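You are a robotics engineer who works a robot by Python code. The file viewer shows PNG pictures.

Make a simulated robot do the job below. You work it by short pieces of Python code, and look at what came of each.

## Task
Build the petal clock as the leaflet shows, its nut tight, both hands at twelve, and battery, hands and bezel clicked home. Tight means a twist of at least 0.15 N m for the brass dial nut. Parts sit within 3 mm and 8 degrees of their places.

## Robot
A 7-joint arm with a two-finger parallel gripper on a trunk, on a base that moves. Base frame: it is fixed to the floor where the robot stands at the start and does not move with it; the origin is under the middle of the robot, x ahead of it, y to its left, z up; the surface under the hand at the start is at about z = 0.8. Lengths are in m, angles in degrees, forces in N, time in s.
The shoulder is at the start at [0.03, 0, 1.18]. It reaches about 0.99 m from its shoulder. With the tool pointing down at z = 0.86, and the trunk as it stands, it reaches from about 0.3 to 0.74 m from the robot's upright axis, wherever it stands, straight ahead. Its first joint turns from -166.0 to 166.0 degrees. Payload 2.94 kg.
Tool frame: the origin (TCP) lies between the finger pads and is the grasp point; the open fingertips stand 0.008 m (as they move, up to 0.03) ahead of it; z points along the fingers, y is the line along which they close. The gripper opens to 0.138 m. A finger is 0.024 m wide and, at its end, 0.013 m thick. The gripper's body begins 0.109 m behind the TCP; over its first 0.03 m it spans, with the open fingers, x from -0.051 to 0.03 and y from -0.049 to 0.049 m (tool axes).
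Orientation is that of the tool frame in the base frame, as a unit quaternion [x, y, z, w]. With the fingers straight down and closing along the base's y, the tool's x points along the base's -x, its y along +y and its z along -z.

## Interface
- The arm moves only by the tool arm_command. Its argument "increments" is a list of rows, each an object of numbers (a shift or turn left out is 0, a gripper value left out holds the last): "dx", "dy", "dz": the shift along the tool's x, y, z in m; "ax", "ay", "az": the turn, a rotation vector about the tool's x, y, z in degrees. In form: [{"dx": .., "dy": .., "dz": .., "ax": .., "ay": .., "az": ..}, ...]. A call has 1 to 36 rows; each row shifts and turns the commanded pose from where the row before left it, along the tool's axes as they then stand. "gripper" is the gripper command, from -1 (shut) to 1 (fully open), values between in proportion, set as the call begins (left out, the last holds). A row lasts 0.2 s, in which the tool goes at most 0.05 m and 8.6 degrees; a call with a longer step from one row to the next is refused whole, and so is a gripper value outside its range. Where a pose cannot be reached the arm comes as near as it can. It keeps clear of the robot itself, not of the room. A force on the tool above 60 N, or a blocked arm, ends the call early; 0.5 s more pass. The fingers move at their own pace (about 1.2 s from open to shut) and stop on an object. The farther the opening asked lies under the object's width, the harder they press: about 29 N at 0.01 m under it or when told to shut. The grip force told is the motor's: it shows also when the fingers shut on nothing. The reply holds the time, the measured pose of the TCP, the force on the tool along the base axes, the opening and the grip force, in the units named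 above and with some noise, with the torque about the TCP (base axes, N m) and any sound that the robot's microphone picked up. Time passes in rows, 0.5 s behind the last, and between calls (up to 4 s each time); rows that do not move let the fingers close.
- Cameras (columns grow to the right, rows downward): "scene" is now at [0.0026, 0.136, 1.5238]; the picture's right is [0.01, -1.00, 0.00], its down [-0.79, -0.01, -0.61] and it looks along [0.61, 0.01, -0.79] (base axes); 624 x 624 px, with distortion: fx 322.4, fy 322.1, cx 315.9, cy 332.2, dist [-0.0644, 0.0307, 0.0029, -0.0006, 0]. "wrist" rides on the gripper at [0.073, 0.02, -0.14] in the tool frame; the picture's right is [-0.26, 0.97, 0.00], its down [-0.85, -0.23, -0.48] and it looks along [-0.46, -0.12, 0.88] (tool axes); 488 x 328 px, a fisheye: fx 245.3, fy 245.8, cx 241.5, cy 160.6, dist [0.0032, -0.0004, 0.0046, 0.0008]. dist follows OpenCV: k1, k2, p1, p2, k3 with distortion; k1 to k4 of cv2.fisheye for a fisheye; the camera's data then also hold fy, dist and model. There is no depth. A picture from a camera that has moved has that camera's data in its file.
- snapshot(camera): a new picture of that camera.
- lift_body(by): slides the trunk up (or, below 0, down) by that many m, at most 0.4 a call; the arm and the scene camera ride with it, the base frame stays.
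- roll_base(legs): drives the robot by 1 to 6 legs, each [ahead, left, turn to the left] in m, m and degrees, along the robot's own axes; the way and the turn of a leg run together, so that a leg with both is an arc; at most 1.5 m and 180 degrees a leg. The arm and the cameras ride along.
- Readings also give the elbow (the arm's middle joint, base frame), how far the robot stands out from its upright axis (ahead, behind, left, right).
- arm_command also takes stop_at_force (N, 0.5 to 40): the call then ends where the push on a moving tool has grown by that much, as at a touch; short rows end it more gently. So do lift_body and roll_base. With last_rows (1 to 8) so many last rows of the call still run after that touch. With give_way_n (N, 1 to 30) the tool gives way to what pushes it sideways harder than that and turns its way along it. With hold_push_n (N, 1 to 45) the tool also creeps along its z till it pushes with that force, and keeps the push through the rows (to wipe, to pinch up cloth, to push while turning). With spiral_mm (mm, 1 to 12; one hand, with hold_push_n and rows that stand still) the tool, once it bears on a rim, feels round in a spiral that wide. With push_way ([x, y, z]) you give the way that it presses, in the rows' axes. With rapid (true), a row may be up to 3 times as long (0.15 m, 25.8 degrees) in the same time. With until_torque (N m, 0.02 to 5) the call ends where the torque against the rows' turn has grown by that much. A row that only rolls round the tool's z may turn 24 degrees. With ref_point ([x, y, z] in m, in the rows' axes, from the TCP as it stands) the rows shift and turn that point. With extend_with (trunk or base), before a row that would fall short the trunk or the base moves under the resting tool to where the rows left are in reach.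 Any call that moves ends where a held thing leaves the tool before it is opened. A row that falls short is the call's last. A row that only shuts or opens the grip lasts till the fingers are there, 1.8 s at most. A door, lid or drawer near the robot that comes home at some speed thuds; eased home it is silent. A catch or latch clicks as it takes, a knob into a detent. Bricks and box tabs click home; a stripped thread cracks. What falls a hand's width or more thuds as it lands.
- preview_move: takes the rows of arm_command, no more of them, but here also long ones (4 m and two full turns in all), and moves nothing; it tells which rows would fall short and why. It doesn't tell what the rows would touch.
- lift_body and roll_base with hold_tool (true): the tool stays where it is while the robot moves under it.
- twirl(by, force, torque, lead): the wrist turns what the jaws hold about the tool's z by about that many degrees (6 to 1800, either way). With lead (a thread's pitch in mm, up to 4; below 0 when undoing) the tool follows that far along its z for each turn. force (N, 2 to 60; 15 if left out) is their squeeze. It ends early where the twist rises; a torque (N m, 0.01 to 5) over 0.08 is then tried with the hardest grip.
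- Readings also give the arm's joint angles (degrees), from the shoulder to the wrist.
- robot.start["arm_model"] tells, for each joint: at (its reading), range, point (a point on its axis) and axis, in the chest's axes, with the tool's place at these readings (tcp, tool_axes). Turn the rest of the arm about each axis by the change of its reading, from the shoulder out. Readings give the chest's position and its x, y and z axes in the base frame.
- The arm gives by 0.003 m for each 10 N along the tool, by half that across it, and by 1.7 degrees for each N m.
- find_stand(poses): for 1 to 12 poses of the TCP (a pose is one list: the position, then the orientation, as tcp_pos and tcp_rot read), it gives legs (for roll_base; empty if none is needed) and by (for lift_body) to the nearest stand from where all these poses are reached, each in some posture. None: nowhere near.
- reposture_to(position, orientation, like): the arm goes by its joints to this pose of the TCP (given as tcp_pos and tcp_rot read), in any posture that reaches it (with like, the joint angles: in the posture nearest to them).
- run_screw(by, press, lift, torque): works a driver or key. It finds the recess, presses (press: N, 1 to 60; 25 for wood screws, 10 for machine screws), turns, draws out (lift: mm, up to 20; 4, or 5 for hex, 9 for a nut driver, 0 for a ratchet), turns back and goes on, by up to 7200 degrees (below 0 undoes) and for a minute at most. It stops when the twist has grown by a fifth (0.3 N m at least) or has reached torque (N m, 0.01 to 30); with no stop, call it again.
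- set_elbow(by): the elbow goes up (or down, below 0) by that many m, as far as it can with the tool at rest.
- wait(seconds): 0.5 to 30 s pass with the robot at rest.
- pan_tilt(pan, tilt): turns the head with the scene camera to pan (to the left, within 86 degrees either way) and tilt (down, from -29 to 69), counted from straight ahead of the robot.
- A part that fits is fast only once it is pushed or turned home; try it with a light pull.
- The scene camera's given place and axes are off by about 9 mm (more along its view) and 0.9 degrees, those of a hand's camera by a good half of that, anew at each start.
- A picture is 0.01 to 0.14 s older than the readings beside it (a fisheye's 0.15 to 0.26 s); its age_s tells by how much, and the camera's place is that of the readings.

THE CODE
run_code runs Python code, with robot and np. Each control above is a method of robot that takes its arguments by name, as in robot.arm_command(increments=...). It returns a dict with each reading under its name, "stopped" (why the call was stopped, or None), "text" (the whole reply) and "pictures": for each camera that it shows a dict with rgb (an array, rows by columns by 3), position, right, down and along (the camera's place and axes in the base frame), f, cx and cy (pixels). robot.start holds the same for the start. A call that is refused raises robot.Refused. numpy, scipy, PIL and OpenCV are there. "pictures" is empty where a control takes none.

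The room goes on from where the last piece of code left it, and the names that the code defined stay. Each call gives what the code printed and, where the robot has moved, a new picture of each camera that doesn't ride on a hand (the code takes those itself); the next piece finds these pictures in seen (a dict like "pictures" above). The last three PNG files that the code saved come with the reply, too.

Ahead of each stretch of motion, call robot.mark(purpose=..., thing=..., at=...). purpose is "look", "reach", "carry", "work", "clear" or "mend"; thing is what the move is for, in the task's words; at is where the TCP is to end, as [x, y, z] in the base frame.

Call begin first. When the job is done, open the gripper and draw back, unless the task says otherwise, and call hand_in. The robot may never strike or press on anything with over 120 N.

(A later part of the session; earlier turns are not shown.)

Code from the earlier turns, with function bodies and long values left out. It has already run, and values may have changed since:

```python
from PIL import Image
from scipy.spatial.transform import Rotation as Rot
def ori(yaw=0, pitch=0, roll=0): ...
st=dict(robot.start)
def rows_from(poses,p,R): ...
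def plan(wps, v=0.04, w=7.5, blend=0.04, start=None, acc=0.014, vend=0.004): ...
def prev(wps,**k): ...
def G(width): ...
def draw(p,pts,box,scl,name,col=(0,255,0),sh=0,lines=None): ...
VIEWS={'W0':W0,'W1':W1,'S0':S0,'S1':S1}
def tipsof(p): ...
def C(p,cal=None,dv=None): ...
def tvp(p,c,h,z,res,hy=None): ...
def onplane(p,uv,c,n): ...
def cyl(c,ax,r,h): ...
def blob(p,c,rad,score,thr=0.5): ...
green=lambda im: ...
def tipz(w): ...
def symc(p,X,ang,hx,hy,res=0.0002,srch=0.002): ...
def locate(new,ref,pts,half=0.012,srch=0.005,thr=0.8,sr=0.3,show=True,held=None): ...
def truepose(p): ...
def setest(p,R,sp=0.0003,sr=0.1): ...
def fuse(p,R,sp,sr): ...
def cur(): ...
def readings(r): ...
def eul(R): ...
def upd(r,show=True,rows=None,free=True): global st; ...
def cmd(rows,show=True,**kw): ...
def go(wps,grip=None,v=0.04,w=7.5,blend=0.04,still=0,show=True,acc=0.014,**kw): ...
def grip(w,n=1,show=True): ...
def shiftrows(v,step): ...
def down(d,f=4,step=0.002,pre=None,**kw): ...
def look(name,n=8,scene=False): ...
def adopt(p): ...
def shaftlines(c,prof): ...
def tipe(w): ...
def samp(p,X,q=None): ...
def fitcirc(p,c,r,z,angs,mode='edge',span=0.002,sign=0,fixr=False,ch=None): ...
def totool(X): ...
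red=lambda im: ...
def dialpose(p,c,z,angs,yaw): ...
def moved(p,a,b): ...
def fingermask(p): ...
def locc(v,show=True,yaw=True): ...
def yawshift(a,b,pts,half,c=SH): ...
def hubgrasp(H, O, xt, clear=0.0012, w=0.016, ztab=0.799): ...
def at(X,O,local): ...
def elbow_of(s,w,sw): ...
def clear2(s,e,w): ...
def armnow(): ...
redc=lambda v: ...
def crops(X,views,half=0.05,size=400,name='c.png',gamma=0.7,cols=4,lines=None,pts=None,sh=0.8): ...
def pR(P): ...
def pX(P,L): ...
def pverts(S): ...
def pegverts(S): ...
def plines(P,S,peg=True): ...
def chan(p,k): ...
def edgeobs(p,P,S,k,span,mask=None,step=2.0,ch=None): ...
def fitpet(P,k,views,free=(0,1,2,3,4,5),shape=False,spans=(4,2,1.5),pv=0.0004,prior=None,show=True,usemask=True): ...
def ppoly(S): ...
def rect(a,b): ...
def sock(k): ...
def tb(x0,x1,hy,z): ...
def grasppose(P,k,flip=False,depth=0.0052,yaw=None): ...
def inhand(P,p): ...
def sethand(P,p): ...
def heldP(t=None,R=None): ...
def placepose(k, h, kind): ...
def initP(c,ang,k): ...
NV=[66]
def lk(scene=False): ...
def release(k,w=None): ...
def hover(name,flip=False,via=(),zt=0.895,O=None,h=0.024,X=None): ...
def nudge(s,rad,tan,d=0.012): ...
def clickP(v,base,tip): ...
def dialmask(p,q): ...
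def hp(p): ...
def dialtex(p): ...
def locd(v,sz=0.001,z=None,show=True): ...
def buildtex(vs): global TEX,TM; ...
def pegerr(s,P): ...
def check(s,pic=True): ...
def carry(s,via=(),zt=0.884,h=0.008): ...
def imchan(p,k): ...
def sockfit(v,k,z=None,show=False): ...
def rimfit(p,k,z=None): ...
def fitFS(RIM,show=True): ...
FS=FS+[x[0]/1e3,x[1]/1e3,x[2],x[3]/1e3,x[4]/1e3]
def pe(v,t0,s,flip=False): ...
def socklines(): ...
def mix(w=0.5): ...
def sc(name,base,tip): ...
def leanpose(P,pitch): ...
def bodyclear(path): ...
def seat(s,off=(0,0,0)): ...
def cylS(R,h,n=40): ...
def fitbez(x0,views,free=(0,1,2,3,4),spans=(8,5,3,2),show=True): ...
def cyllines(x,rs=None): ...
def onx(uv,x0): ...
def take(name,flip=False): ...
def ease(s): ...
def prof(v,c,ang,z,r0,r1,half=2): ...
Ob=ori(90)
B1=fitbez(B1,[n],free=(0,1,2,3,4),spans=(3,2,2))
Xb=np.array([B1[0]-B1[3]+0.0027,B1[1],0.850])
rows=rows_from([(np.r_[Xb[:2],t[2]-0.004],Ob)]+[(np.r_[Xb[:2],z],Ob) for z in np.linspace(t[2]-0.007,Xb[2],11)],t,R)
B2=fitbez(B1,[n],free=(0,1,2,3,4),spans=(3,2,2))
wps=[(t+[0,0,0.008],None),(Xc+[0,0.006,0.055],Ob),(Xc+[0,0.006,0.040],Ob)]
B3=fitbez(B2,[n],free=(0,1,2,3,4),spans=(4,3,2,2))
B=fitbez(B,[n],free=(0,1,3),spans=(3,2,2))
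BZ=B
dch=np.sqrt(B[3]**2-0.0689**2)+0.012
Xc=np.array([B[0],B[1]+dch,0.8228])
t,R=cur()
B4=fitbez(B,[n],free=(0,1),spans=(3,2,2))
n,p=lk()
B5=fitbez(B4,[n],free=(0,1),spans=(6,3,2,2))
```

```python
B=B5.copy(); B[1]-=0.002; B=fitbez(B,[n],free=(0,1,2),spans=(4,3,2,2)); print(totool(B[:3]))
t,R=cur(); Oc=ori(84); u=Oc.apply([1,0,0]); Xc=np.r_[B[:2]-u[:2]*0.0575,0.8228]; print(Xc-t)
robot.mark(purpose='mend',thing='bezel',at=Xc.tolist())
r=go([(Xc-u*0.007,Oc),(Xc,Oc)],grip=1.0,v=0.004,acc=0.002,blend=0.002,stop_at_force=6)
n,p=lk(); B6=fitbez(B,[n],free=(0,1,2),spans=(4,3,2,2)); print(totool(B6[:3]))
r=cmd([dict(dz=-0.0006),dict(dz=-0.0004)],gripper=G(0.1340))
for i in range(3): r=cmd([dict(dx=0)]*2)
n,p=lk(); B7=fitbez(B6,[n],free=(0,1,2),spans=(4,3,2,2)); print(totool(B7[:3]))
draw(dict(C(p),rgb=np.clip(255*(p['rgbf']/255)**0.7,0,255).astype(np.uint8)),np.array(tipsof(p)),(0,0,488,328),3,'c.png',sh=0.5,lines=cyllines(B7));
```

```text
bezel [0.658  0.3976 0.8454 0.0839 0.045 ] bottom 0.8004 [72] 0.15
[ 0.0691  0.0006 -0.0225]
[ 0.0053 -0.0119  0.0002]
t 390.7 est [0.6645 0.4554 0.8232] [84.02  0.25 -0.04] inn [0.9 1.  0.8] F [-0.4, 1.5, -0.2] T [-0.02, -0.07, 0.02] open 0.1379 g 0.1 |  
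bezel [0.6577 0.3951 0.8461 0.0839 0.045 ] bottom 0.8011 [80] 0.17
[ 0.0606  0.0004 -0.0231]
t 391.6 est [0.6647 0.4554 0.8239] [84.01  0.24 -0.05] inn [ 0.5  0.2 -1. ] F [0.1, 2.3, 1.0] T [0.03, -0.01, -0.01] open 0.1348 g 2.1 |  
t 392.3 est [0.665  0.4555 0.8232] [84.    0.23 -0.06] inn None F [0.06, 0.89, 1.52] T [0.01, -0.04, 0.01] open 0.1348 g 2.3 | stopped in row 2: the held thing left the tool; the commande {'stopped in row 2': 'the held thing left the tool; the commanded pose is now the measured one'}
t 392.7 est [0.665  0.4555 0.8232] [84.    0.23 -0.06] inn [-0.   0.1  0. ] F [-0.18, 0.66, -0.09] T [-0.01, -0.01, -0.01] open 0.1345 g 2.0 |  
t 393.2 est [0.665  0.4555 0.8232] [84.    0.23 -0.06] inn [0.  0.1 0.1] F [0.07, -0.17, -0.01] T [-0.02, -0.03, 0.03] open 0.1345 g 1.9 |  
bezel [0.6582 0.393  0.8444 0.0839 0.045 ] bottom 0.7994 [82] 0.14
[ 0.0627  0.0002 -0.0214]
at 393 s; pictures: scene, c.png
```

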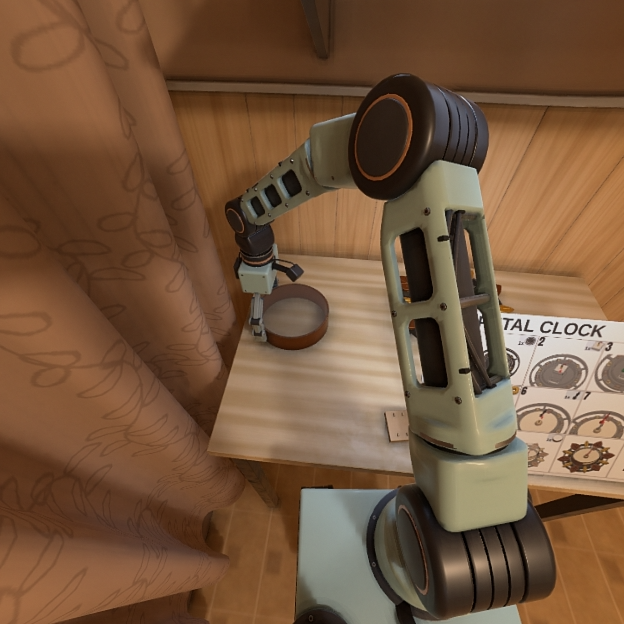

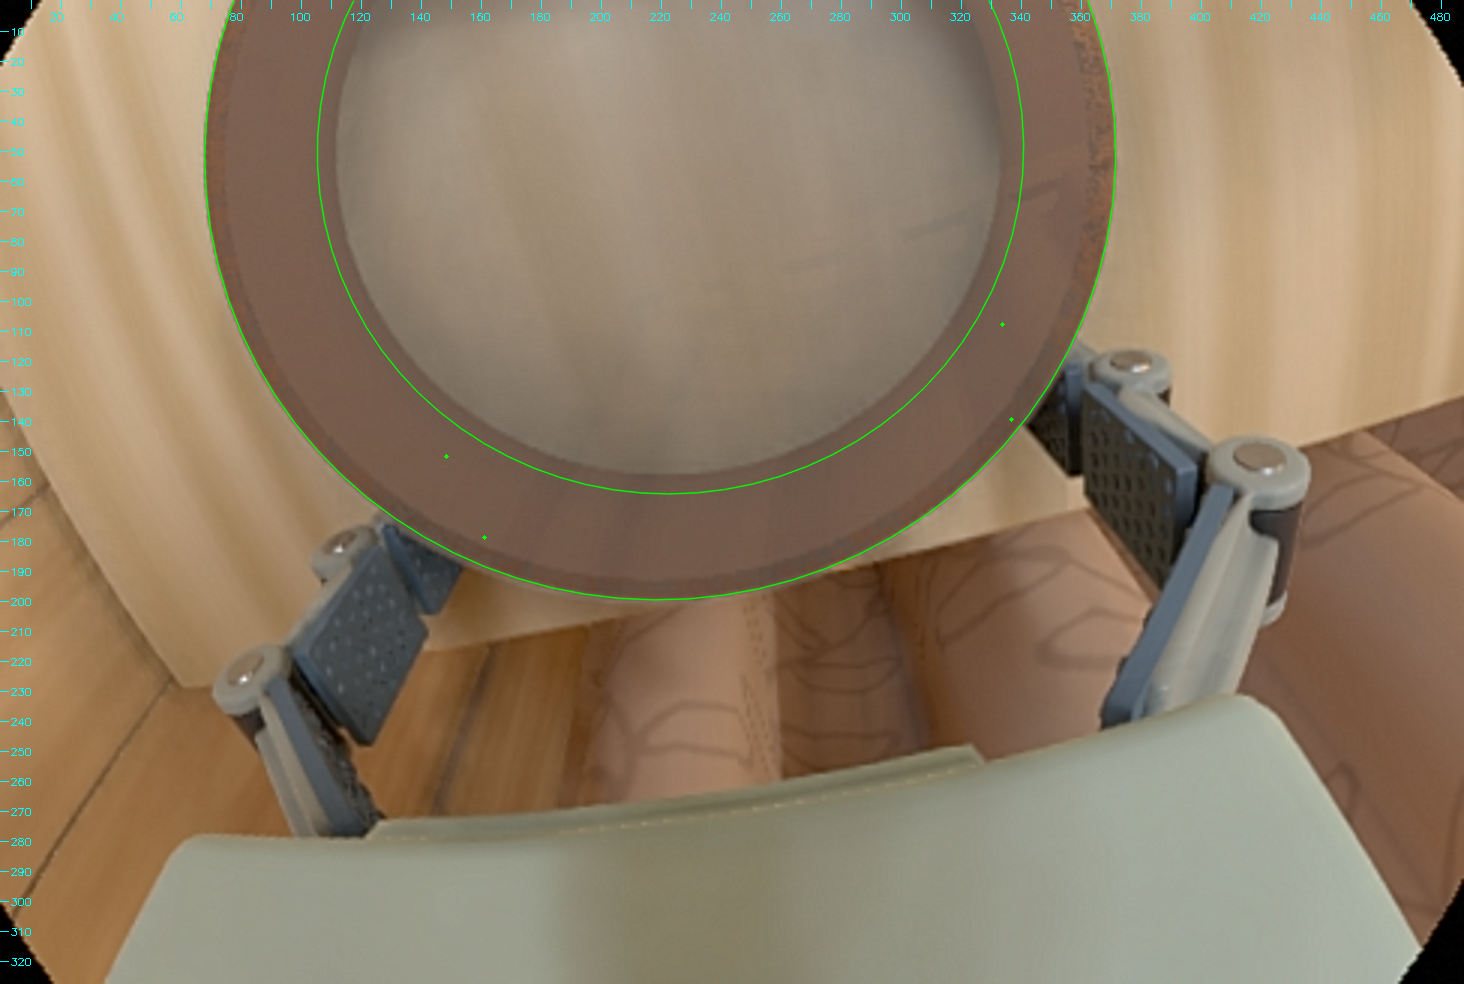

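```python
print(NV, n)
p=VIEWS[n]
c,r,e=fitcirc(p,B7,0.0792,B7[2]-B7[4],np.arange(10,170,4),'edge',0.003); print('inner bottom',c,r,e, B7)
c,r,e=fitcirc(p,B7,0.0792,B7[2],np.arange(40,140,4),'edge',0.002); print('inner top',c,r,e)
ims=[]
for v in ['W116','W126','W20']:
    q=VIEWS[v]; ims.append(draw(dict(C(q),rgb=np.clip(255*(q['rgbf']/255)**0.8,0,255).astype(np.uint8)),None,(0,0,488,260),2,None,sh=0.5,lines=[np.linspace([0.344,0.529,0.801],[0.264,-0.37,0.801],60),np.linspace([0.344,0.529,0.801],[0.92,0.483,0.801],60)]))
Image.fromarray(np.vstack(ims)).save('a.png')
import inspect
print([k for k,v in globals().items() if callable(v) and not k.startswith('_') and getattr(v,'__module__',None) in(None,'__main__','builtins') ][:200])
```

```text
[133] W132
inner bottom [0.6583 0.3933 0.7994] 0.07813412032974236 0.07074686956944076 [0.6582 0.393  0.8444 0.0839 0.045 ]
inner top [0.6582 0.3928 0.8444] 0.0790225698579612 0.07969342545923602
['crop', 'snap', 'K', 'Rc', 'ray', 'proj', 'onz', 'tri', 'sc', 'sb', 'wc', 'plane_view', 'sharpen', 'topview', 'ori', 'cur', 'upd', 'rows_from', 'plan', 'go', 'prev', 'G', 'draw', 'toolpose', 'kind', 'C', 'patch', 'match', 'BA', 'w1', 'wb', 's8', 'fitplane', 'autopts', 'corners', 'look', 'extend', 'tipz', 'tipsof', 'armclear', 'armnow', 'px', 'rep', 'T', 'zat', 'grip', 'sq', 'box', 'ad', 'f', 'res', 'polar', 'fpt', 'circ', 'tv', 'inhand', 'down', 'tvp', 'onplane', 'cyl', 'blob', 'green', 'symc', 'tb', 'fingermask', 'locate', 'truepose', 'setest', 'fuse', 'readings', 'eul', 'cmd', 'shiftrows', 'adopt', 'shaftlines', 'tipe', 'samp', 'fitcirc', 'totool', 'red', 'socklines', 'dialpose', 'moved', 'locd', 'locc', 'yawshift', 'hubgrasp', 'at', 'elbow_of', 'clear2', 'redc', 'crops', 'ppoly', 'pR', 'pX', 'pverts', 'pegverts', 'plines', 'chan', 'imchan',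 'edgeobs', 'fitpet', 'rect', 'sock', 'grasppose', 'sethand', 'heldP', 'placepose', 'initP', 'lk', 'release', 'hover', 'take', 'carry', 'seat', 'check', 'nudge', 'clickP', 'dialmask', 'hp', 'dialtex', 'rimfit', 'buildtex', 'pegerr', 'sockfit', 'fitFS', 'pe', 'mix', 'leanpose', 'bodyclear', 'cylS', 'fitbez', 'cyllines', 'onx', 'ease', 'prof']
at 393 s; pictures: a.png
```

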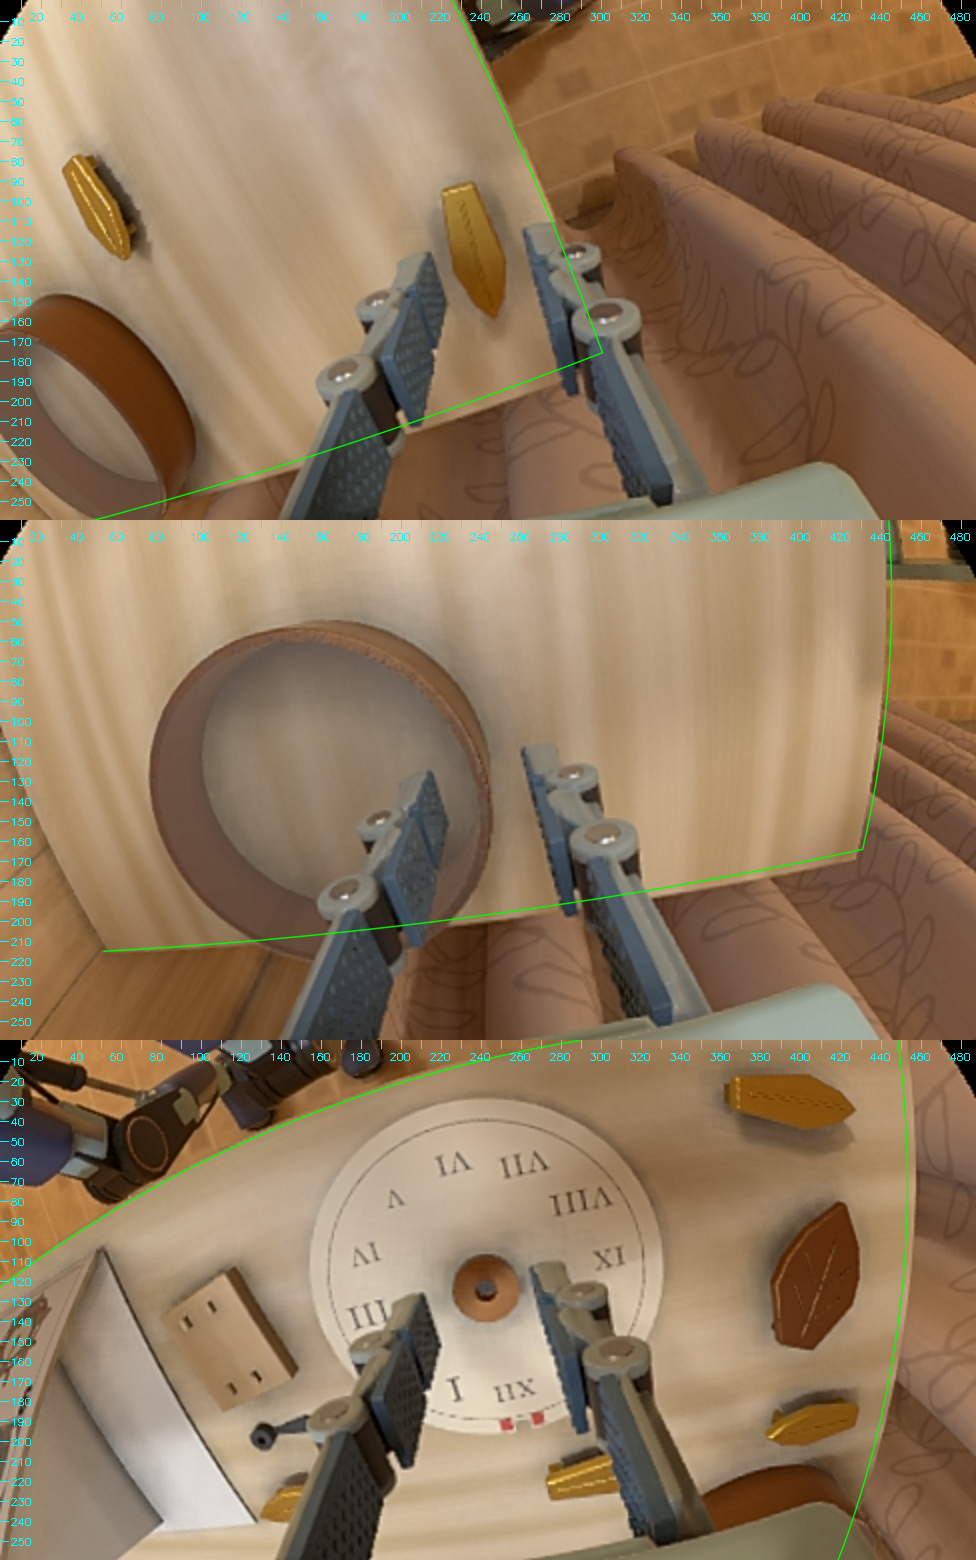

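```python
AM=robot.start['arm_model']; QA=np.array(AM['at']); QR=np.array(AM['range']); AP=np.array(AM['point']); AX=np.array(AM['axis']); AX/=np.linalg.norm(AX,axis=1)[:,None]
TA=Rot.from_matrix(np.array(AM['tool_axes']).T)
def fk(q,ch):
    Rm=np.eye(3); t=np.zeros(3); P=[]; A=[]
    for i in range(7):
        P.append(Rm@AP[i]+t); A.append(Rm@AX[i]); Ri=Rot.from_rotvec(AX[i]*np.radians(q[i]-QA[i])).as_matrix()
        t=t+Rm@(AP[i]-Ri@AP[i]); Rm=Rm@Ri
    return Rm@AM['tcp']+t+ch,Rot.from_matrix(Rm)*TA,np.array(P)+ch,np.array(A)
def ik(X,O,ch,q0,it=60):
    q=np.array(q0,float)
    for i in range(it):
        t,R,P,A=fk(q,ch); e=np.r_[X-t,0.25*(O*R.inv()).as_rotvec()]
        if np.linalg.norm(e)<2e-4: return q
        J=np.r_[np.cross(A,t-P).T,0.25*A.T]; dq=np.degrees(J.T@np.linalg.solve(J@J.T+2e-4*np.eye(6),e)); q=np.clip(q+dq*min(1,15/np.abs(dq).max()),QR[:,0]+3,QR[:,1]-3)
    return None
t,R,P,A=fk(st['joint angles'],np.array(st['chest position'])); print(t,eul(R),P[3],st['elbow'],st['tcp_pos'])
def hor(yaw,dip=0): return Rot.from_euler('ZY',[yaw,dip],degrees=True)*Rot.from_matrix(np.array([[0,1,0],[0,0,1],[1,0,0]],float).T)
print(hor(0).as_matrix())
LEAF=np.r_[np.linspace([0.325,0.121,0.80],[0.471,0.11,1.065],20),np.linspace([0.471,0.11,1.065],[0.44,-0.32,1.065],30),np.linspace([0.471,0.10,1.05],[0.50,0.09,0.80],15),np.linspace([0.40,0.115,0.93],[0.37,-0.32,0.93],20)]
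def clr(q,ch):
    t,R,P,A=fk(q,ch); u=np.linspace(0,1,10)[:,None]; s,e,w,w7=P[1],P[3],P[5],t-0.16*R.apply([0,0,1])
    S=np.r_[s*(1-u)+e*u,e*(1-u)+w*u,w*(1-u[::3])+w7*u[::3],[t+R.apply([0.075,0.02,-0.14])]]; rad=np.r_[np.full(9,0.055),0.065,0.065,np.full(8,0.045),0.052,np.full(4,0.05),0.03]
    d={}; ex=0.344-0.089*(0.529-S[:,1])
    d['table']=(np.hypot(np.maximum(ex-S[:,0],0),np.maximum(S[:,2]-0.801,0))-rad).min()
    d['leaf']=(np.linalg.norm(S[:,None]-LEAF[None],axis=2).min(1)-rad).min()
    d['shelf']=(np.hypot(np.maximum(0.497+0.082*S[:,1]-S[:,0],0),np.maximum(1.378-S[:,2],0))-rad).min()
    d['curt']=(0.56-0.0875*(S[:,0]-0.6)-S[:,1]-rad).min()
    lo=S[10:]; d['trunk']=(np.hypot(np.linalg.norm(lo[:,:2]-ch[:2],axis=1),np.maximum(lo[:,2]-ch[2],0))-0.13-rad[10:]).min()
    d['head']=(np.linalg.norm(S-(ch+[-0.03,0.136,0.33]),axis=1)-0.09-rad).min()
    return {k:round(float(v),3) for k,v in d.items()}
rng=np.random.default_rng(0)
def sols(X,O,ch,n=14):
    out=[]
    for i in range(n):
        q=ik(X,O,ch,[rng.uniform(-90,40),rng.uniform(0,90),rng.uniform(-70,70),rng.uniform(60,130),rng.uniform(-150,150),rng.uniform(-100,100),rng.uniform(-150,150)])
        if q is not None:
            c=clr(q,ch); out.append((min(c.values()),np.minimum(q-QR[:,0],QR[:,1]-q).min(),q,c))
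    return sorted(out,key=lambda o:-min(o[0],0.05)-0.002*min(o[1],25))
Bc=np.array([0.381,0.36]); u0=np.array([np.cos(np.radians(-5)),np.sin(np.radians(-5)),0])
Xp=np.r_[Bc,0.824]-u0*0.1015
def place(yaw,th=11):
    O=hor(yaw,th); u=np.array([np.cos(np.radians(yaw)),np.sin(np.radians(yaw)),0]); far=np.r_[FS[:2],0.818]+u*0.0845
    return far-O.apply([0,-0.023,0.1855]),O
print(Xp,place(-50)[0])
for bx,by,cz in [(-0.1,0.19,1.065),(-0.2,0.19,1.065),(-0.3,0.19,1.065),(-0.2,0.19,0.95),(0,0.1,1.065)]:
    ch=np.array([bx,by,cz]); print('base',ch)
    for nm,(X,O) in [('pre',(Xp-u0*0.04,hor(-5))),('place',place(-50))]:
        for o in sols(X,O,ch)[:2]: print('  ',nm,round(o[1]),np.round(o[2]),o[3])
```

```text
[0.6648 0.4563 0.8236] [84.15  0.31 -0.06] [0.4585 0.2504 1.2941] [0.4574, 0.2488, 1.2944] [0.6651, 0.456, 0.8231]
[[0. 0. 1.]
 [1. 0. 0.]
 [0. 1. 0.]]
[0.2799 0.3688 0.824 ] [0.6416 0.0724 0.876 ]
base [-0.1    0.19   1.065]
   pre 9 [ -66.   73.    9.  138. -100.  106.  -62.] {'table': 0.202, 'leaf': 0.311, 'shelf': 0.462, 'curt': 0.026, 'trunk': 0.035, 'head': 0.176}
   pre 4 [ -61.   74.   13.  138. -102.  111.  -63.] {'table': 0.202, 'leaf': 0.311, 'shelf': 0.439, 'curt': 0.036, 'trunk': 0.035, 'head': 0.184}
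   place 43 [  0.  62.  14.  87.  61. -72.  56.] {'table': 0.056, 'leaf': 0.062, 'shelf': 0.24, 'curt': 0.243, 'trunk': 0.195, 'head': 0.21}
   place 52 [ -28.   66.  -27.   87.  -96.   48. -115.] {'table': 0.056, 'leaf': 0.062, 'shelf': 0.279, 'curt': 0.192, 'trunk': 0.193, 'head': 0.199}
base [-0.2    0.19   1.065]
   pre 13 [ -54.   69.    2.  133. -118.  102.  -71.] {'table': 0.202, 'leaf': 0.311, 'shelf': 0.481, 'curt': 0.072, 'trunk': 0.084, 'head': 0.18}
   pre 14 [-111.   91.  -41.  133.  -97.   43.  -53.] {'table': 0.202, 'leaf': 0.311, 'shelf': 0.654, 'curt': 0.039, 'trunk': 0.084, 'head': 0.197}
   place 43 [ -9.  75.  -3.  56.  79. -57.  41.] {'table': 0.056, 'leaf': 0.062, 'shelf': 0.353, 'curt': 0.243, 'trunk': 0.196, 'head': 0.217}
   place 31 [  -3.   75.   11.   56. -112.   63. -141.] {'table': 0.056, 'leaf': 0.062, 'shelf': 0.35, 'curt': 0.243, 'trunk': 0.196, 'head': 0.217}
base [-0.3    0.19   1.065]
   pre 15 [ -37.   67.    4.  123.   44. -100.   95.] {'table': 0.202, 'leaf': 0.311, 'shelf': 0.497, 'curt': 0.114, 'trunk': 0.157, 'head': 0.192}
   pre 11 [ -30.   68.   10.  123.   40. -104.   90.] {'table': 0.202, 'leaf': 0.311, 'shelf': 0.478, 'curt': 0.114, 'trunk': 0.157, 'head': 0.199}
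base [-0.2   0.19  0.95]
   place 48 [  3.  64.  23.  61.  66. -67.  29.] {'table': 0.056, 'leaf': 0.062, 'shelf': 0.378, 'curt': 0.243, 'trunk': 0.195, 'head': 0.212}
   place 29 [ 21.  82.  73.  61.  26. -86.  11.] {'table': 0.056, 'leaf': 0.055, 'shelf': 0.401, 'curt': 0.243, 'trunk': 0.195, 'head': 0.217}
base [0.    0.1   1.065]
   pre 20 [-92.  68.   9. 125. 102. -95. 104.] {'table': 0.202, 'leaf': 0.311, 'shelf': 0.496, 'curt': 0.101, 'trunk': 0.113, 'head': 0.136}
   pre 19 [-91.  68.  10. 125. 101. -96. 105.] {'table': 0.202, 'leaf': 0.311, 'shelf': 0.491, 'curt': 0.099, 'trunk': 0.113, 'head': 0.138}
   place 44 [ -26.   55.   -5.  103. -101.   70. -110.] {'table': 0.056, 'leaf': 0.062, 'shelf': 0.178, 'curt': 0.243, 'trunk': 0.191, 'head': 0.178}
   place 33 [-12.  56.  13. 103.  71. -82.  66.] {'table': 0.056, 'leaf': 0.062, 'shelf': 0.157, 'curt': 0.243, 'trunk': 0.193, 'head': 0.192}
at 393 s; pictures: none, as the robot has not moved
```

```python
def sim(wps,q,ch,start,show=6,**k):
    path=plan(wps,start=start,**k); worst={}; jm=999
    for i,(X,O) in enumerate(path):
        q2=ik(X,O,ch,q)
        if q2 is None: print('fail at',i,X); return q
        q=q2; c=clr(q,ch); jm=min(jm,np.minimum(q-QR[:,0],QR[:,1]-q).min())
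        for a,b in c.items(): worst[a]=min(worst.get(a,9),b)
    print(len(path),'rows; margin',round(jm),'q',np.round(q),worst); return q
Bc=np.array([0.3835,0.385]); Xp=np.r_[Bc,0.824]-u0*0.1015
ch0=np.array(st['chest position']); q=np.array(st['joint angles'])
t,R=cur(); Xe=np.r_[Bc+u0[:2]*0.0606,0.823]
q=sim([(np.r_[0.725,0.39,0.823],ori(0)),(Xe,ori(0)),(Xe+[0.006,0,0.075],ori(0))],q,ch0,(t,R))
for ch in [np.array([0.0,0.06,ch0[2]]),np.array([-0.03,0.08,ch0[2]]),np.array([0.02,0.03,ch0[2]])]:
    print(ch); s0=(Xe+[0.006,0,0.075]+ch-ch0,ori(0))
    for yaw in (-5,8):
        u=np.array([np.cos(np.radians(yaw)),np.sin(np.radians(yaw)),0]); Xp=np.r_[Bc,0.824]-u*0.1015; O=hor(yaw)
        q1=sim([(Xp-u*0.06+[0,-0.02,0.02],O),(Xp-u*0.035,O),(Xp,O)],q,ch,s0)
        Xq,Oq=place(-50)
        q2=sim([(Xp+[0,0,0.04],O),([0.50,0.27,0.92],hor(-35,7)),(Xq+[0,0,0.06],Oq),(Xq,Oq)],q1,ch,(Xp,O))
        q3=sim([(Xq+[-0.02,0.025,0.05],hor(-50,20)),(np.r_[FS[:2],0.89]+[-0.012,0.015,0],hor(-50,50))],q2,ch,(Xq,Oq))
```

```text
24 rows; margin 10 q [-23.   6.  13. 134.  -2.  40.  38.] {'table': 0.132, 'leaf': 0.159, 'shelf': 0.038, 'curt': 0.049, 'trunk': 0.137, 'head': 0.004}
[0.     0.06   1.0588]
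fail at 3 [0.2784 0.2706 0.8892]
19 rows; margin 3 q [-21.  56.   7. 100.  78. -79.  65.] {'table': 0.056, 'leaf': 0.062, 'shelf': 0.169, 'curt': 0.089, 'trunk': 0.171, 'head': 0.131}
9 rows; margin 37 q [  5.  44.  20.  89. 109. -50.  17.] {'table': 0.067, 'leaf': 0.042, 'shelf': 0.139, 'curt': 0.234, 'trunk': 0.189, 'head': 0.152}
fail at 3 [0.2779 0.2657 0.8886]
18 rows; margin 3 q [-23.  56.   4. 100.  80. -77.  65.] {'table': 0.056, 'leaf': 0.062, 'shelf': 0.173, 'curt': 0.119, 'trunk': 0.09, 'head': 0.122}
9 rows; margin 39 q [  3.  44.  17.  89. 111. -49.  16.] {'table': 0.067, 'leaf': 0.043, 'shelf': 0.139, 'curt': 0.234, 'trunk': 0.188, 'head': 0.149}
[-0.03    0.08    1.0588]
fail at 3 [0.2534 0.2874 0.8892]
19 rows; margin 3 q [-18.  57.   7.  96.  76. -77.  62.] {'table': 0.056, 'leaf': 0.062, 'shelf': 0.189, 'curt': 0.089, 'trunk': 0.157, 'head': 0.138}
9 rows; margin 39 q [  7.  48.  22.  82. 109. -51.  12.] {'table': 0.067, 'leaf': 0.038, 'shelf': 0.156, 'curt': 0.234, 'trunk': 0.19, 'head': 0.163}
fail at 3 [0.2531 0.2822 0.8886]
18 rows; margin 3 q [-21.  57.   2.  96.  78. -74.  63.] {'table': 0.056, 'leaf': 0.062, 'shelf': 0.195, 'curt': 0.119, 'trunk': 0.074, 'head': 0.125}
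9 rows; margin 42 q [  4.  47.  18.  82. 112. -49.  11.] {'table': 0.067, 'leaf': 0.04, 'shelf': 0.155, 'curt': 0.234, 'trunk': 0.189, 'head': 0.158}
[0.02   0.03   1.0588]
fail at 3 [0.2952 0.2456 0.8892]
19 rows; margin 3 q [111. -73. 128. 101. 126. -38.  54.] {'table': 0.056, 'leaf': 0.062, 'shelf': 0.313, 'curt': 0.089, 'trunk': 0.15, 'head': 0.114}
9 rows; margin 3 q [142. -46. 144.  92. 159. -31.  -8.] {'table': 0.067, 'leaf': 0.053, 'shelf': 0.154, 'curt': 0.187, 'trunk': 0.179, 'head': 0.113}
fail at 3 [0.2944 0.2409 0.8886]
18 rows; margin 3 q [-25.  56.   6. 101.  82. -80.  66.] {'table': 0.056, 'leaf': 0.062, 'shelf': 0.159, 'curt': 0.119, 'trunk': 0.12, 'head': 0.122}
9 rows; margin 35 q [  1.  42.  19.  92. 110. -51.  21.] {'table': 0.067, 'leaf': 0.044, 'shelf': 0.129, 'curt': 0.234, 'trunk': 0.188, 'head': 0.145}
at 393 s; pictures: none, as the robot has not moved
```

```python
HP=np.array([[x,y,z] for x in(-.012,.012) for y in(-.05,.05) for z in(.03,-.05)]+[[x,y,z] for x in(-.051,.03) for y in(-.049,.049) for z in(-.109,-.18)]+[[.098,y,z] for y in(0,.04) for z in(-.125,-.16)])
def handclr(t,R,Bc=Bc):
    S=t+R.apply(HP); ex=0.344-0.089*(0.529-S[:,1])
    return min(np.hypot(np.maximum(ex-S[:,0],0),np.maximum(S[:,2]-0.801,0)).min(),np.hypot(np.maximum(np.linalg.norm(S[:,:2]-Bc,axis=1)-0.084,0),np.maximum(S[:,2]-0.848,0)).min(),np.linalg.norm(S[:,None]-LEAF[None],axis=2).min())
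qe=q.copy()
for ch in [np.array([0.0,0.06,ch0[2]]),np.array([-0.05,0.08,ch0[2]]),np.array([-0.1,0.05,ch0[2]])]:
    print(ch)
    for yaw in (-5,):
        u=np.array([np.cos(np.radians(yaw)),np.sin(np.radians(yaw)),0]); Xp=np.r_[Bc,0.824]-u*0.1015; O=hor(yaw)
        seen_=[]
        for o in sols(Xp-u*0.07+[0,0,0.01],O,ch,30):
            q1=o[2]
            if abs(q1[2])>40 or any(np.abs(q1-s).max()<15 for s in seen_): continue
            seen_.append(q1); path=[qe+(q1-qe)*s for s in np.linspace(0,1,15)]; F=[fk(x,ch) for x in path]
            print(' ',np.round(q1),'hand clear',round(min(handclr(f[0],f[1]) for f in F),3),'arm',round(min(min(clr(x,ch).values()) for x in path[3:]),3),'maxx',round(max(f[0][0] for f in F),3),'maxy',round(max(f[0][1] for f in F),3))
            print('     ',end=''); q2=sim([(Xp,O),(Xp+[0,0,0.04],O),([0.50,0.27,0.92],hor(-35,7)),(Xq+[0,0,0.06],Oq),(Xq,Oq)],q1,ch,(Xp-u*0.07+[0,0,0.01],O))
            if len(seen_)>3: break
```

```text
[0.     0.06   1.0588]
  [-116.   66.  -13.  116.  -64.   79.  -95.] hand clear 0.029 arm 0.012 maxx 0.289 maxy 0.4
     20 rows; margin 25 q [ -55.   65.  -38.  100.  -74.   47. -116.] {'table': 0.056, 'leaf': 0.062, 'shelf': 0.27, 'curt': 0.089, 'trunk': 0.156, 'head': 0.084}
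  [-132.   71.  -29.  116.  129.  -66.   76.] hand clear 0.008 arm 0.01 maxx 0.289 maxy 0.497
     20 rows; margin 25 q [-64.  72. -51. 100. 120. -37.  57.] {'table': 0.056, 'leaf': 0.062, 'shelf': 0.31, 'curt': 0.089, 'trunk': 0.149, 'head': 0.112}
  [-99.  64.   4. 116. 106. -94.  91.] hand clear 0.004 arm 0.007 maxx 0.297 maxy 0.538
     20 rows; margin 22 q [-43.  59. -22. 100.  94. -59.  66.] {'table': 0.056, 'leaf': 0.062, 'shelf': 0.224, 'curt': 0.089, 'trunk': 0.163, 'head': 0.085}
  [-94.  65.  10. 116. -77.  99. -88.] hand clear 0.02 arm 0.019 maxx 0.289 maxy 0.4
     20 rows; margin 17 q [ -39.   57.  -16.  100.  -90.   64. -113.] {'table': 0.056, 'leaf': 0.062, 'shelf': 0.21, 'curt': 0.089, 'trunk': 0.166, 'head': 0.092}
[-0.05    0.08    1.0588]
  [-113.   66.  -16.  120.  110.  -74.   90.] hand clear 0.023 arm 0.014 maxx 0.245 maxy 0.507
     20 rows; margin 23 q [-49.  68. -39.  92. 106. -45.  59.] {'table': 0.056, 'leaf': 0.062, 'shelf': 0.293, 'curt': 0.089, 'trunk': 0.155, 'head': 0.096}
  [-125.   71.  -28.  120.  -60.   63.  -96.] hand clear 0.046 arm 0.013 maxx 0.239 maxy 0.4
     20 rows; margin 22 q [ -55.   73.  -48.   92.  -64.   38. -125.] {'table': 0.056, 'leaf': 0.062, 'shelf': 0.313, 'curt': 0.089, 'trunk': 0.149, 'head': 0.118}
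  [-97.  64.  -0. 120. 101. -89.  94.] hand clear 0.02 arm 0.018 maxx 0.263 maxy 0.524
     20 rows; margin 23 q [-40.  62. -25.  92.  95. -55.  61.] {'table': 0.056, 'leaf': 0.062, 'shelf': 0.259, 'curt': 0.089, 'trunk': 0.159, 'head': 0.093}
  [-86.  65.  10. 120. -84.  99. -84.] hand clear 0.031 arm 0.022 maxx 0.244 maxy 0.4
     20 rows; margin 17 q [ -32.   60.  -14.   92.  -92.   63. -118.] {'table': 0.056, 'leaf': 0.062, 'shelf': 0.237, 'curt': 0.089, 'trunk': 0.159, 'head': 0.105}
[-0.1     0.05    1.0588]
  [-99.  65. -11. 116. -80.  80. -91.] hand clear 0.043 arm 0.019 maxx 0.232 maxy 0.4
     20 rows; margin 29 q [ -40.   69.  -29.   76.  -74.   54. -131.] {'table': 0.056, 'leaf': 0.062, 'shelf': 0.303, 'curt': 0.089, 'trunk': 0.164, 'head': 0.107}
  [-114.   70.  -26.  116.  109.  -66.   85.] hand clear 0.019 arm 0.017 maxx 0.241 maxy 0.465
     20 rows; margin 29 q [-46.  73. -40.  76. 117. -47.  46.] {'table': 0.056, 'leaf': 0.062, 'shelf': 0.318, 'curt': 0.089, 'trunk': 0.158, 'head': 0.12}
  [-85.  64.   4. 116.  91. -93.  90.] hand clear 0.016 arm 0.023 maxx 0.265 maxy 0.504
     20 rows; margin 22 q [-32.  66. -15.  76.  94. -62.  51.] {'table': 0.056, 'leaf': 0.062, 'shelf': 0.283, 'curt': 0.089, 'trunk': 0.171, 'head': 0.113}
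  [-84.  64.   4. 116. -89.  94. -90.] hand clear 0.038 arm 0.023 maxx 0.239 maxy 0.4
     20 rows; margin 22 q [ -32.   66.  -14.   76.  -86.   62. -129.] {'table': 0.056, 'leaf': 0.062, 'shelf': 0.281, 'curt': 0.089, 'trunk': 0.171, 'head': 0.114}
at 393 s; pictures: none, as the robot has not moved
```

```python
c0=np.array([0.6582,0.393]); yw=np.degrees(np.arctan2(*(c0-Bc)[::-1])); dirv=lambda a:np.array([np.cos(np.radians(a)),np.sin(np.radians(a))])
Xe=np.r_[Bc+0.0606*dirv(yw),0.823]
wps=[(np.r_[c0+r_*dirv(a),0.824],ori(a)) for a,r_ in[(78,0.067),(63,0.068),(48,0.068),(33,0.068),(18,0.068),(yw+3,0.066),(yw,0.058)]]
t,R=cur(); rows=rows_from(plan(wps,v=0.02,w=7.5,blend=0.006,acc=0.008,vend=0.006),t,R)
rows2=rows_from(plan([(Xe,ori(yw))],v=0.022,start=wps[-1],acc=0.005,vend=0.003),*wps[-1]); print(len(rows),len(rows2))
txt=robot.preview_move(increments=(rows+rows2)[:36])['text']; print(txt)
if 'every row' in txt and len(rows+rows2)<=35:
    robot.mark(purpose='carry',thing='bezel',at=Xe.tolist())
    r=cmd(rows+rows2+[dict(dx=0)],gripper=1.0)
    n,p=lk(True); armnow()
    B8=fitbez(np.r_[Bc,0.8455,0.0839,0.046],[n],free=(0,1,2),spans=(6,4,3,2,2)); print(totool(B8[:3]))
    draw(dict(C(p),rgb=np.clip(255*(p['rgbf']/255)**0.7,0,255).astype(np.uint8)),np.array(tipsof(p)),(0,0,488,328),2.5,'c.png',sh=0.5,lines=cyllines(B8)+[np.linspace([0.344,0.529,0.801],[0.264,-0.37,0.801],60)]);
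```

```text
14 17
every row is in reach
t 399.8 est [0.4439 0.3865 0.8231] [ 1.87  0.05 -0.05] inn [-0.2 -0.4  0.1] F [1.9, 0.4, 0.8] T [-0.05, 0.01, 0.02] open 0.1381 g 0.8 |  
elbow [0.3093 0.2594 1.3948] swivel 3.3 clear shelf,leaflet [0.145 0.228] q [-28.1, 16.8, 10.5, 137.4, -7.0, 26.2, 42.3]
bezel [0.3829 0.3847 0.8449 0.0839 0.046 ] bottom 0.7989 [75] 0.18
[ 0.0611  0.0002 -0.0218]
at 400 s; pictures: scene, c.png
```

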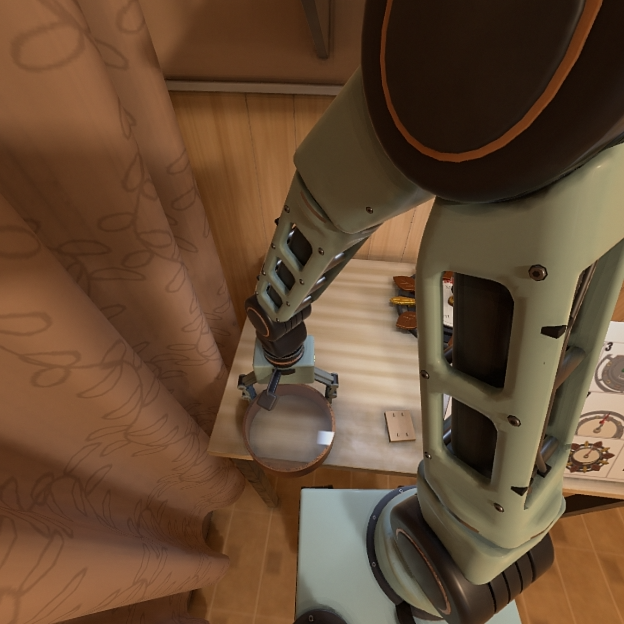

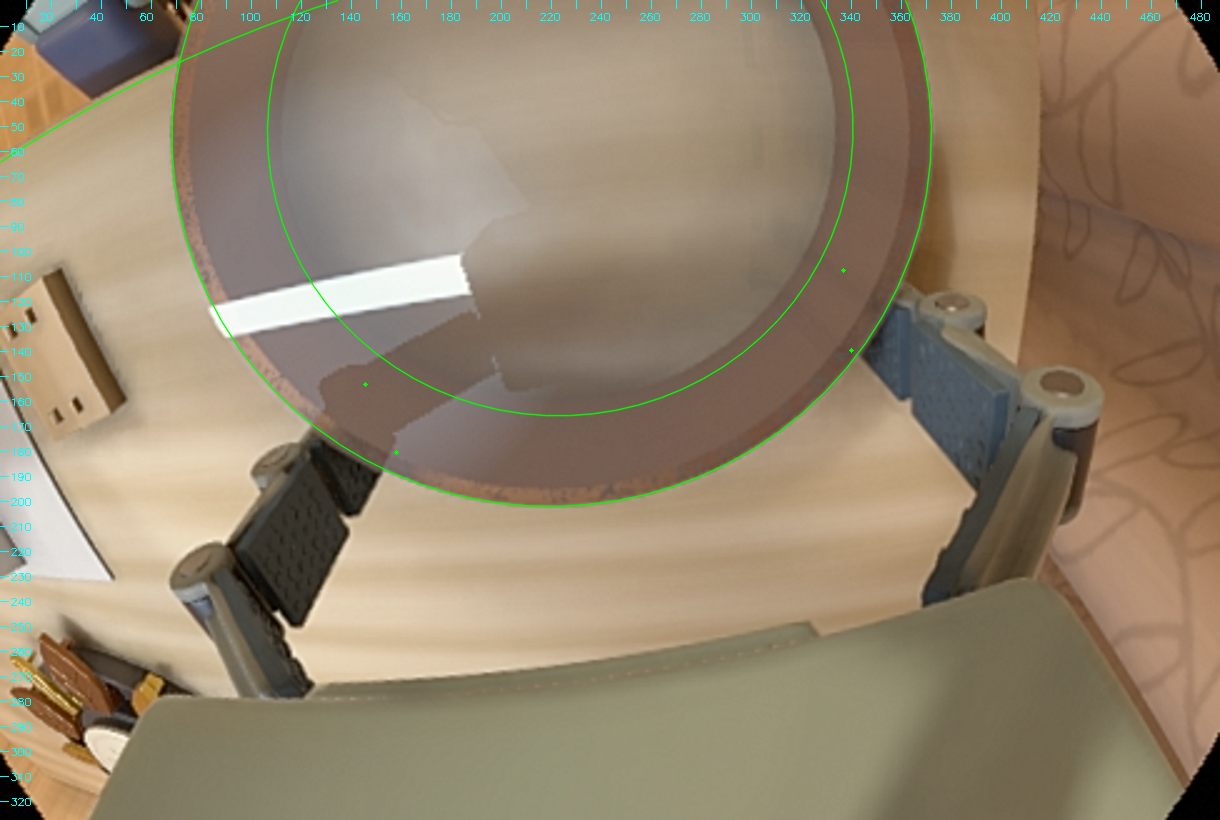

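```python
BZ=np.r_[B8[:2],0.8465,0.0839,0.046]
t,R=cur(); robot.mark(purpose='clear',thing='bezel',at=[0.45,0.387,0.90])
path=plan([(t+[0.006,0,0.008],None),(t+[0.008,0,0.078],None)],v=0.02,blend=0.006,acc=0.01); rows=rows_from(path,t,R); k=[i for i,(X,O) in enumerate(path) if X[2]>0.866][0]+1; print(len(rows),k)
cmd(rows[:k],show=False); cmd(rows[k:],gripper=G(0.066))
yawp=-5; u=np.r_[dirv(yawp),0]; Xp=np.r_[BZ[:2],0.8238]-u*(0.0839-0.014+0.0315); Op=hor(yawp)
robot.mark(purpose='reach',thing='bezel',at=Xp.tolist())
r=robot.roll_base(legs=[[-0.20,-0.13,0]]); upd(r); print(r['robot x, y, heading'],r['chest position'],r['joint angles'])
```

```text
7 4
t 402.0 est [0.4521 0.387  0.9017] [1.68 0.03 0.02] inn [0.6 1.6 0.7] F [0.4, 1.1, -1.2] T [0.0, 0.01, 0.04] open 0.0657 g 0.1 |  
t 403.9 est [0.2548 0.2554 0.9021] [ 1.43 -0.    0.01] inn None F [0.6, 0.3, 0.4] T [-0.01, 0.02, -0.03] open 0.0657 g 0.1 |  
[-0.0354, 0.0605, -0.3] [-0.0368, 0.0586, 1.0598] [-25.2, 5.9, 12.3, 133.0, -1.9, 41.1, 37.3]
at 404 s; pictures: scene
```

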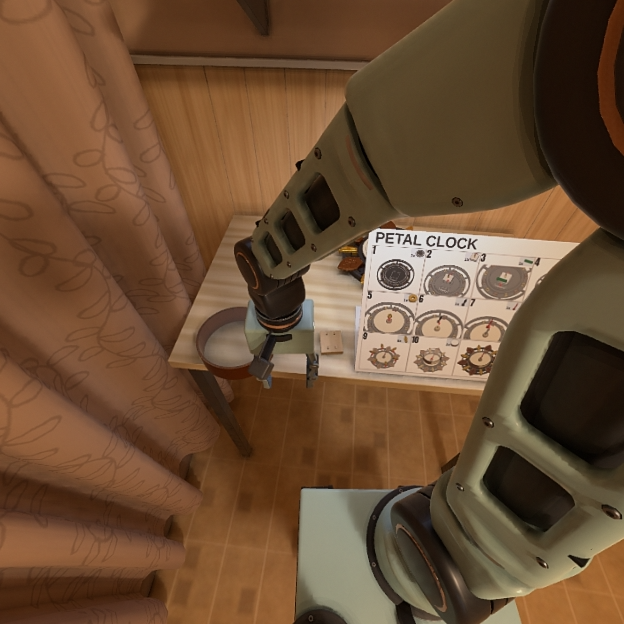

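```python
ch=np.array(st['chest position']); qe=np.array(st['joint angles']); Xh=Xp-u*0.06
q1=ik(Xh,Op,ch,[-100,64,0,116,-78,88,-90]); path=[qe+(q1-qe)*s for s in np.linspace(0,1,21)]; F=[fk(x,ch) for x in path]
print(np.round(q1),[round(handclr(f[0],f[1],BZ[:2]),3) for f in F]); print([np.round(f[0],2).tolist() for f in F[::4]]); print(clr(q1,ch))
if min(handclr(f[0],f[1],BZ[:2]) for f in F)>0.025:
    try:
        r=robot.reposture_to(position=Xh.tolist(),orientation=Op.as_quat().tolist(),like=q1.tolist()); upd(r); print(r['joint angles'],r['chest position'],r['elbow'])
        cmd([dict(dx=0)]*2)
        n,p=lk(True)
        draw(dict(C(p),rgb=np.clip(255*(p['rgbf']/255)**0.7,0,255).astype(np.uint8)),np.array(tipsof(p)),(0,0,488,328),3,'c.png',sh=0.5,lines=cyllines(BZ)+[np.linspace([0.344,0.529,0.801],[0.30,0.035,0.801],60)]);
    except robot.Refused as e: print('refused',e)
```

```text
[-98.  66.  -2. 116. -77.  88. -89.] [np.float64(0.062), np.float64(0.079), np.float64(0.073), np.float64(0.068), np.float64(0.062), np.float64(0.058), np.float64(0.054), np.float64(0.05), np.float64(0.048), np.float64(0.041), np.float64(0.036), np.float64(0.031), np.float64(0.029), np.float64(0.029), np.float64(0.03), np.float64(0.033), np.float64(0.028), np.float64(0.024), np.float64(0.026), np.float64(0.034), np.float64(0.048)]
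[[0.25, 0.26, 0.9], [0.22, 0.24, 0.86], [0.22, 0.23, 0.84], [0.24, 0.24, 0.83], [0.25, 0.3, 0.83], [0.22, 0.4, 0.82]]
{'table': 0.222, 'leaf': 0.343, 'shelf': 0.545, 'curt': 0.089, 'trunk': 0.164, 'head': 0.126}
at 404 s; pictures: none, as the robot has not moved
```

```python
Xh=Xp-u*0.09
q1=ik(Xh,Op,ch,[-103,66,-2,114,-75,88,-90]); path=[qe+(q1-qe)*s for s in np.linspace(0,1,21)]; F=[fk(x,ch) for x in path]
c=min(handclr(f[0],f[1],BZ[:2]) for f in F); print(np.round(q1),round(c,3),clr(q1,ch))
if c>0.03:
    try:
        r=robot.reposture_to(position=Xh.tolist(),orientation=Op.as_quat().tolist(),like=q1.tolist()); upd(r,False); print(r['text'])
        n,p=lk(True)
        draw(dict(C(p),rgb=np.clip(255*(p['rgbf']/255)**0.7,0,255).astype(np.uint8)),np.array(tipsof(p)),(0,0,488,328),3,'c.png',sh=0.5,lines=cyllines(BZ)+[np.linspace([0.344,0.529,0.801],[0.30,0.035,0.801],60)]);
    except robot.Refused as e: print('refused',e)
```

```text
[-103.   66.   -2.  114.  -73.   88.  -90.] 0.047 {'table': 0.252, 'leaf': 0.365, 'shelf': 0.545, 'curt': 0.089, 'trunk': 0.162, 'head': 0.124}
t: 407.2
tcp_pos: [0.1909, 0.4016, 0.8246]
tcp_rot: [0.521, 0.477, 0.477, 0.522]
ft_force: [-1.0, -0.2, -0.5]
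torque: [0.0, -0.02, 0.01]
opening: 0.0657
gripper_force: 0.0
joint angles: [-101.9, 66.3, -0.7, 114.3, -73.4, 89.2, -89.6]
elbow: [-0.0778, 0.3934, 1.1759]
trunk travel left (down, up): [-0.28, 0.174]
robot x, y, heading: [-0.0359, 0.0601, -0.3]
stands out: [0.283, 0.283, 0.454, 0.283]
chest position: [-0.0371, 0.0587, 1.0598]
chest axes: [[1.0, -0.0032, 0.0], [0.0032, 1.0, 0.0001], [0.0, -0.0001, 1.0]]
head pan, tilt: [0.7, 52.3]
at 407 s; pictures: scene, c.png
```

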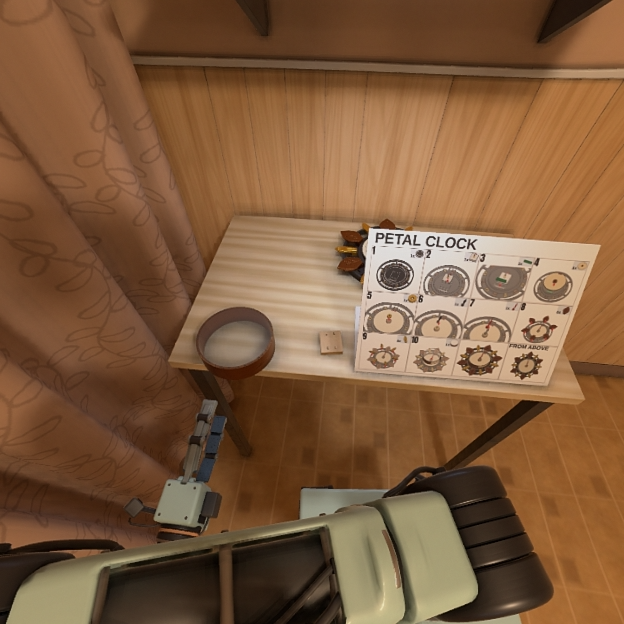

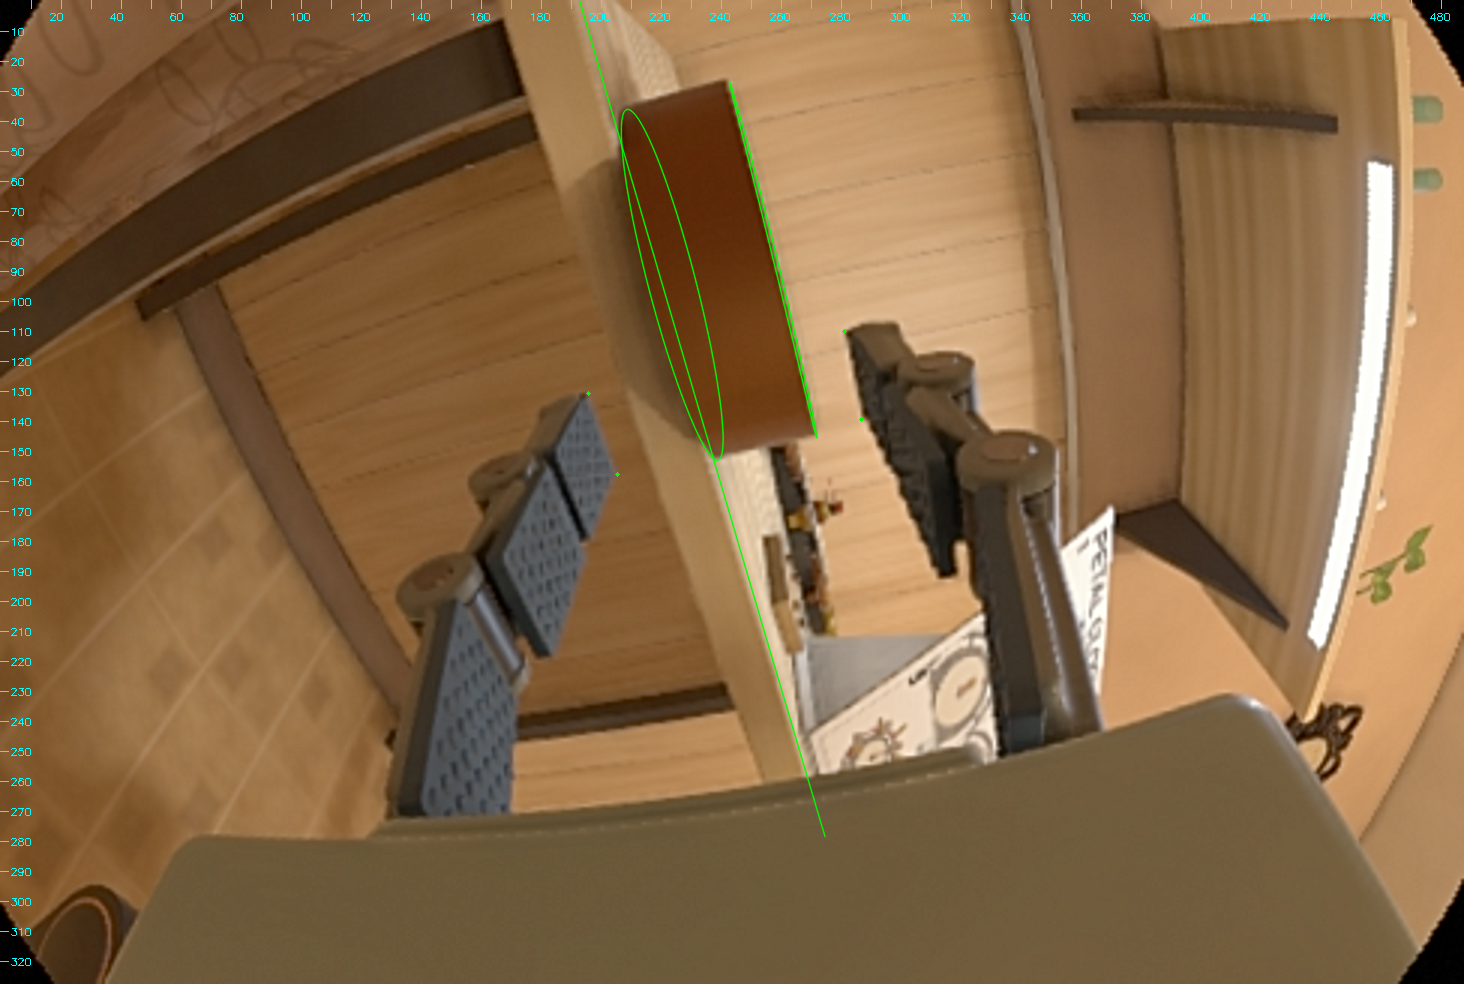

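```python
B9=fitbez(BZ,[n],free=(0,1,2,4),spans=(3,2,2))
Xp=np.r_[B9[:2],B9[2]-B9[4]/2]-u*(0.0839-0.014+0.0305); print(Xp)
prev([(Xp,Op)])
r=go([(Xp,Op)],v=0.025,acc=0.01,still=2)
n,p=lk(); B10=fitbez(B9,[n],free=(0,1,2,4),spans=(3,2,2)); t,R=cur(); print('top centre in tool',totool(B10[:3]),'H',B10[4],(R.inv()*Op).as_rotvec(degrees=True))
draw(dict(C(p),rgb=np.clip(255*(p['rgbf']/255)**0.6,0,255).astype(np.uint8)),np.array(tipsof(p)),(120,0,380,260),4.5,'c.png',sh=0.5,lines=cyllines(B10)+[np.linspace([0.344,0.529,0.801],[0.30,0.035,0.801],60)]);
```

```text
bezel [0.3826 0.3858 0.8459 0.0839 0.0459] bottom 0.8 [44] 0.17
[0.2826 0.3946 0.8229]
every row is in reach
t 409.2 est [0.283  0.3945 0.8225] [-94.84  -0.04  90.02] inn [ 0.6 -0.2 -0.7] F [0.14, 0.15, -0.31] T [0.0, 0.03, 0.02] open 0.0657 g 0.2 |  
bezel [0.3835 0.3842 0.8466 0.0839 0.0458] bottom 0.8008 [60] 0.11
top centre in tool [-0.0017  0.0241  0.101 ] H 0.04581873848962044 [ 0.0164 -0.1636 -0.0427]
at 409 s; pictures: scene, c.png
```

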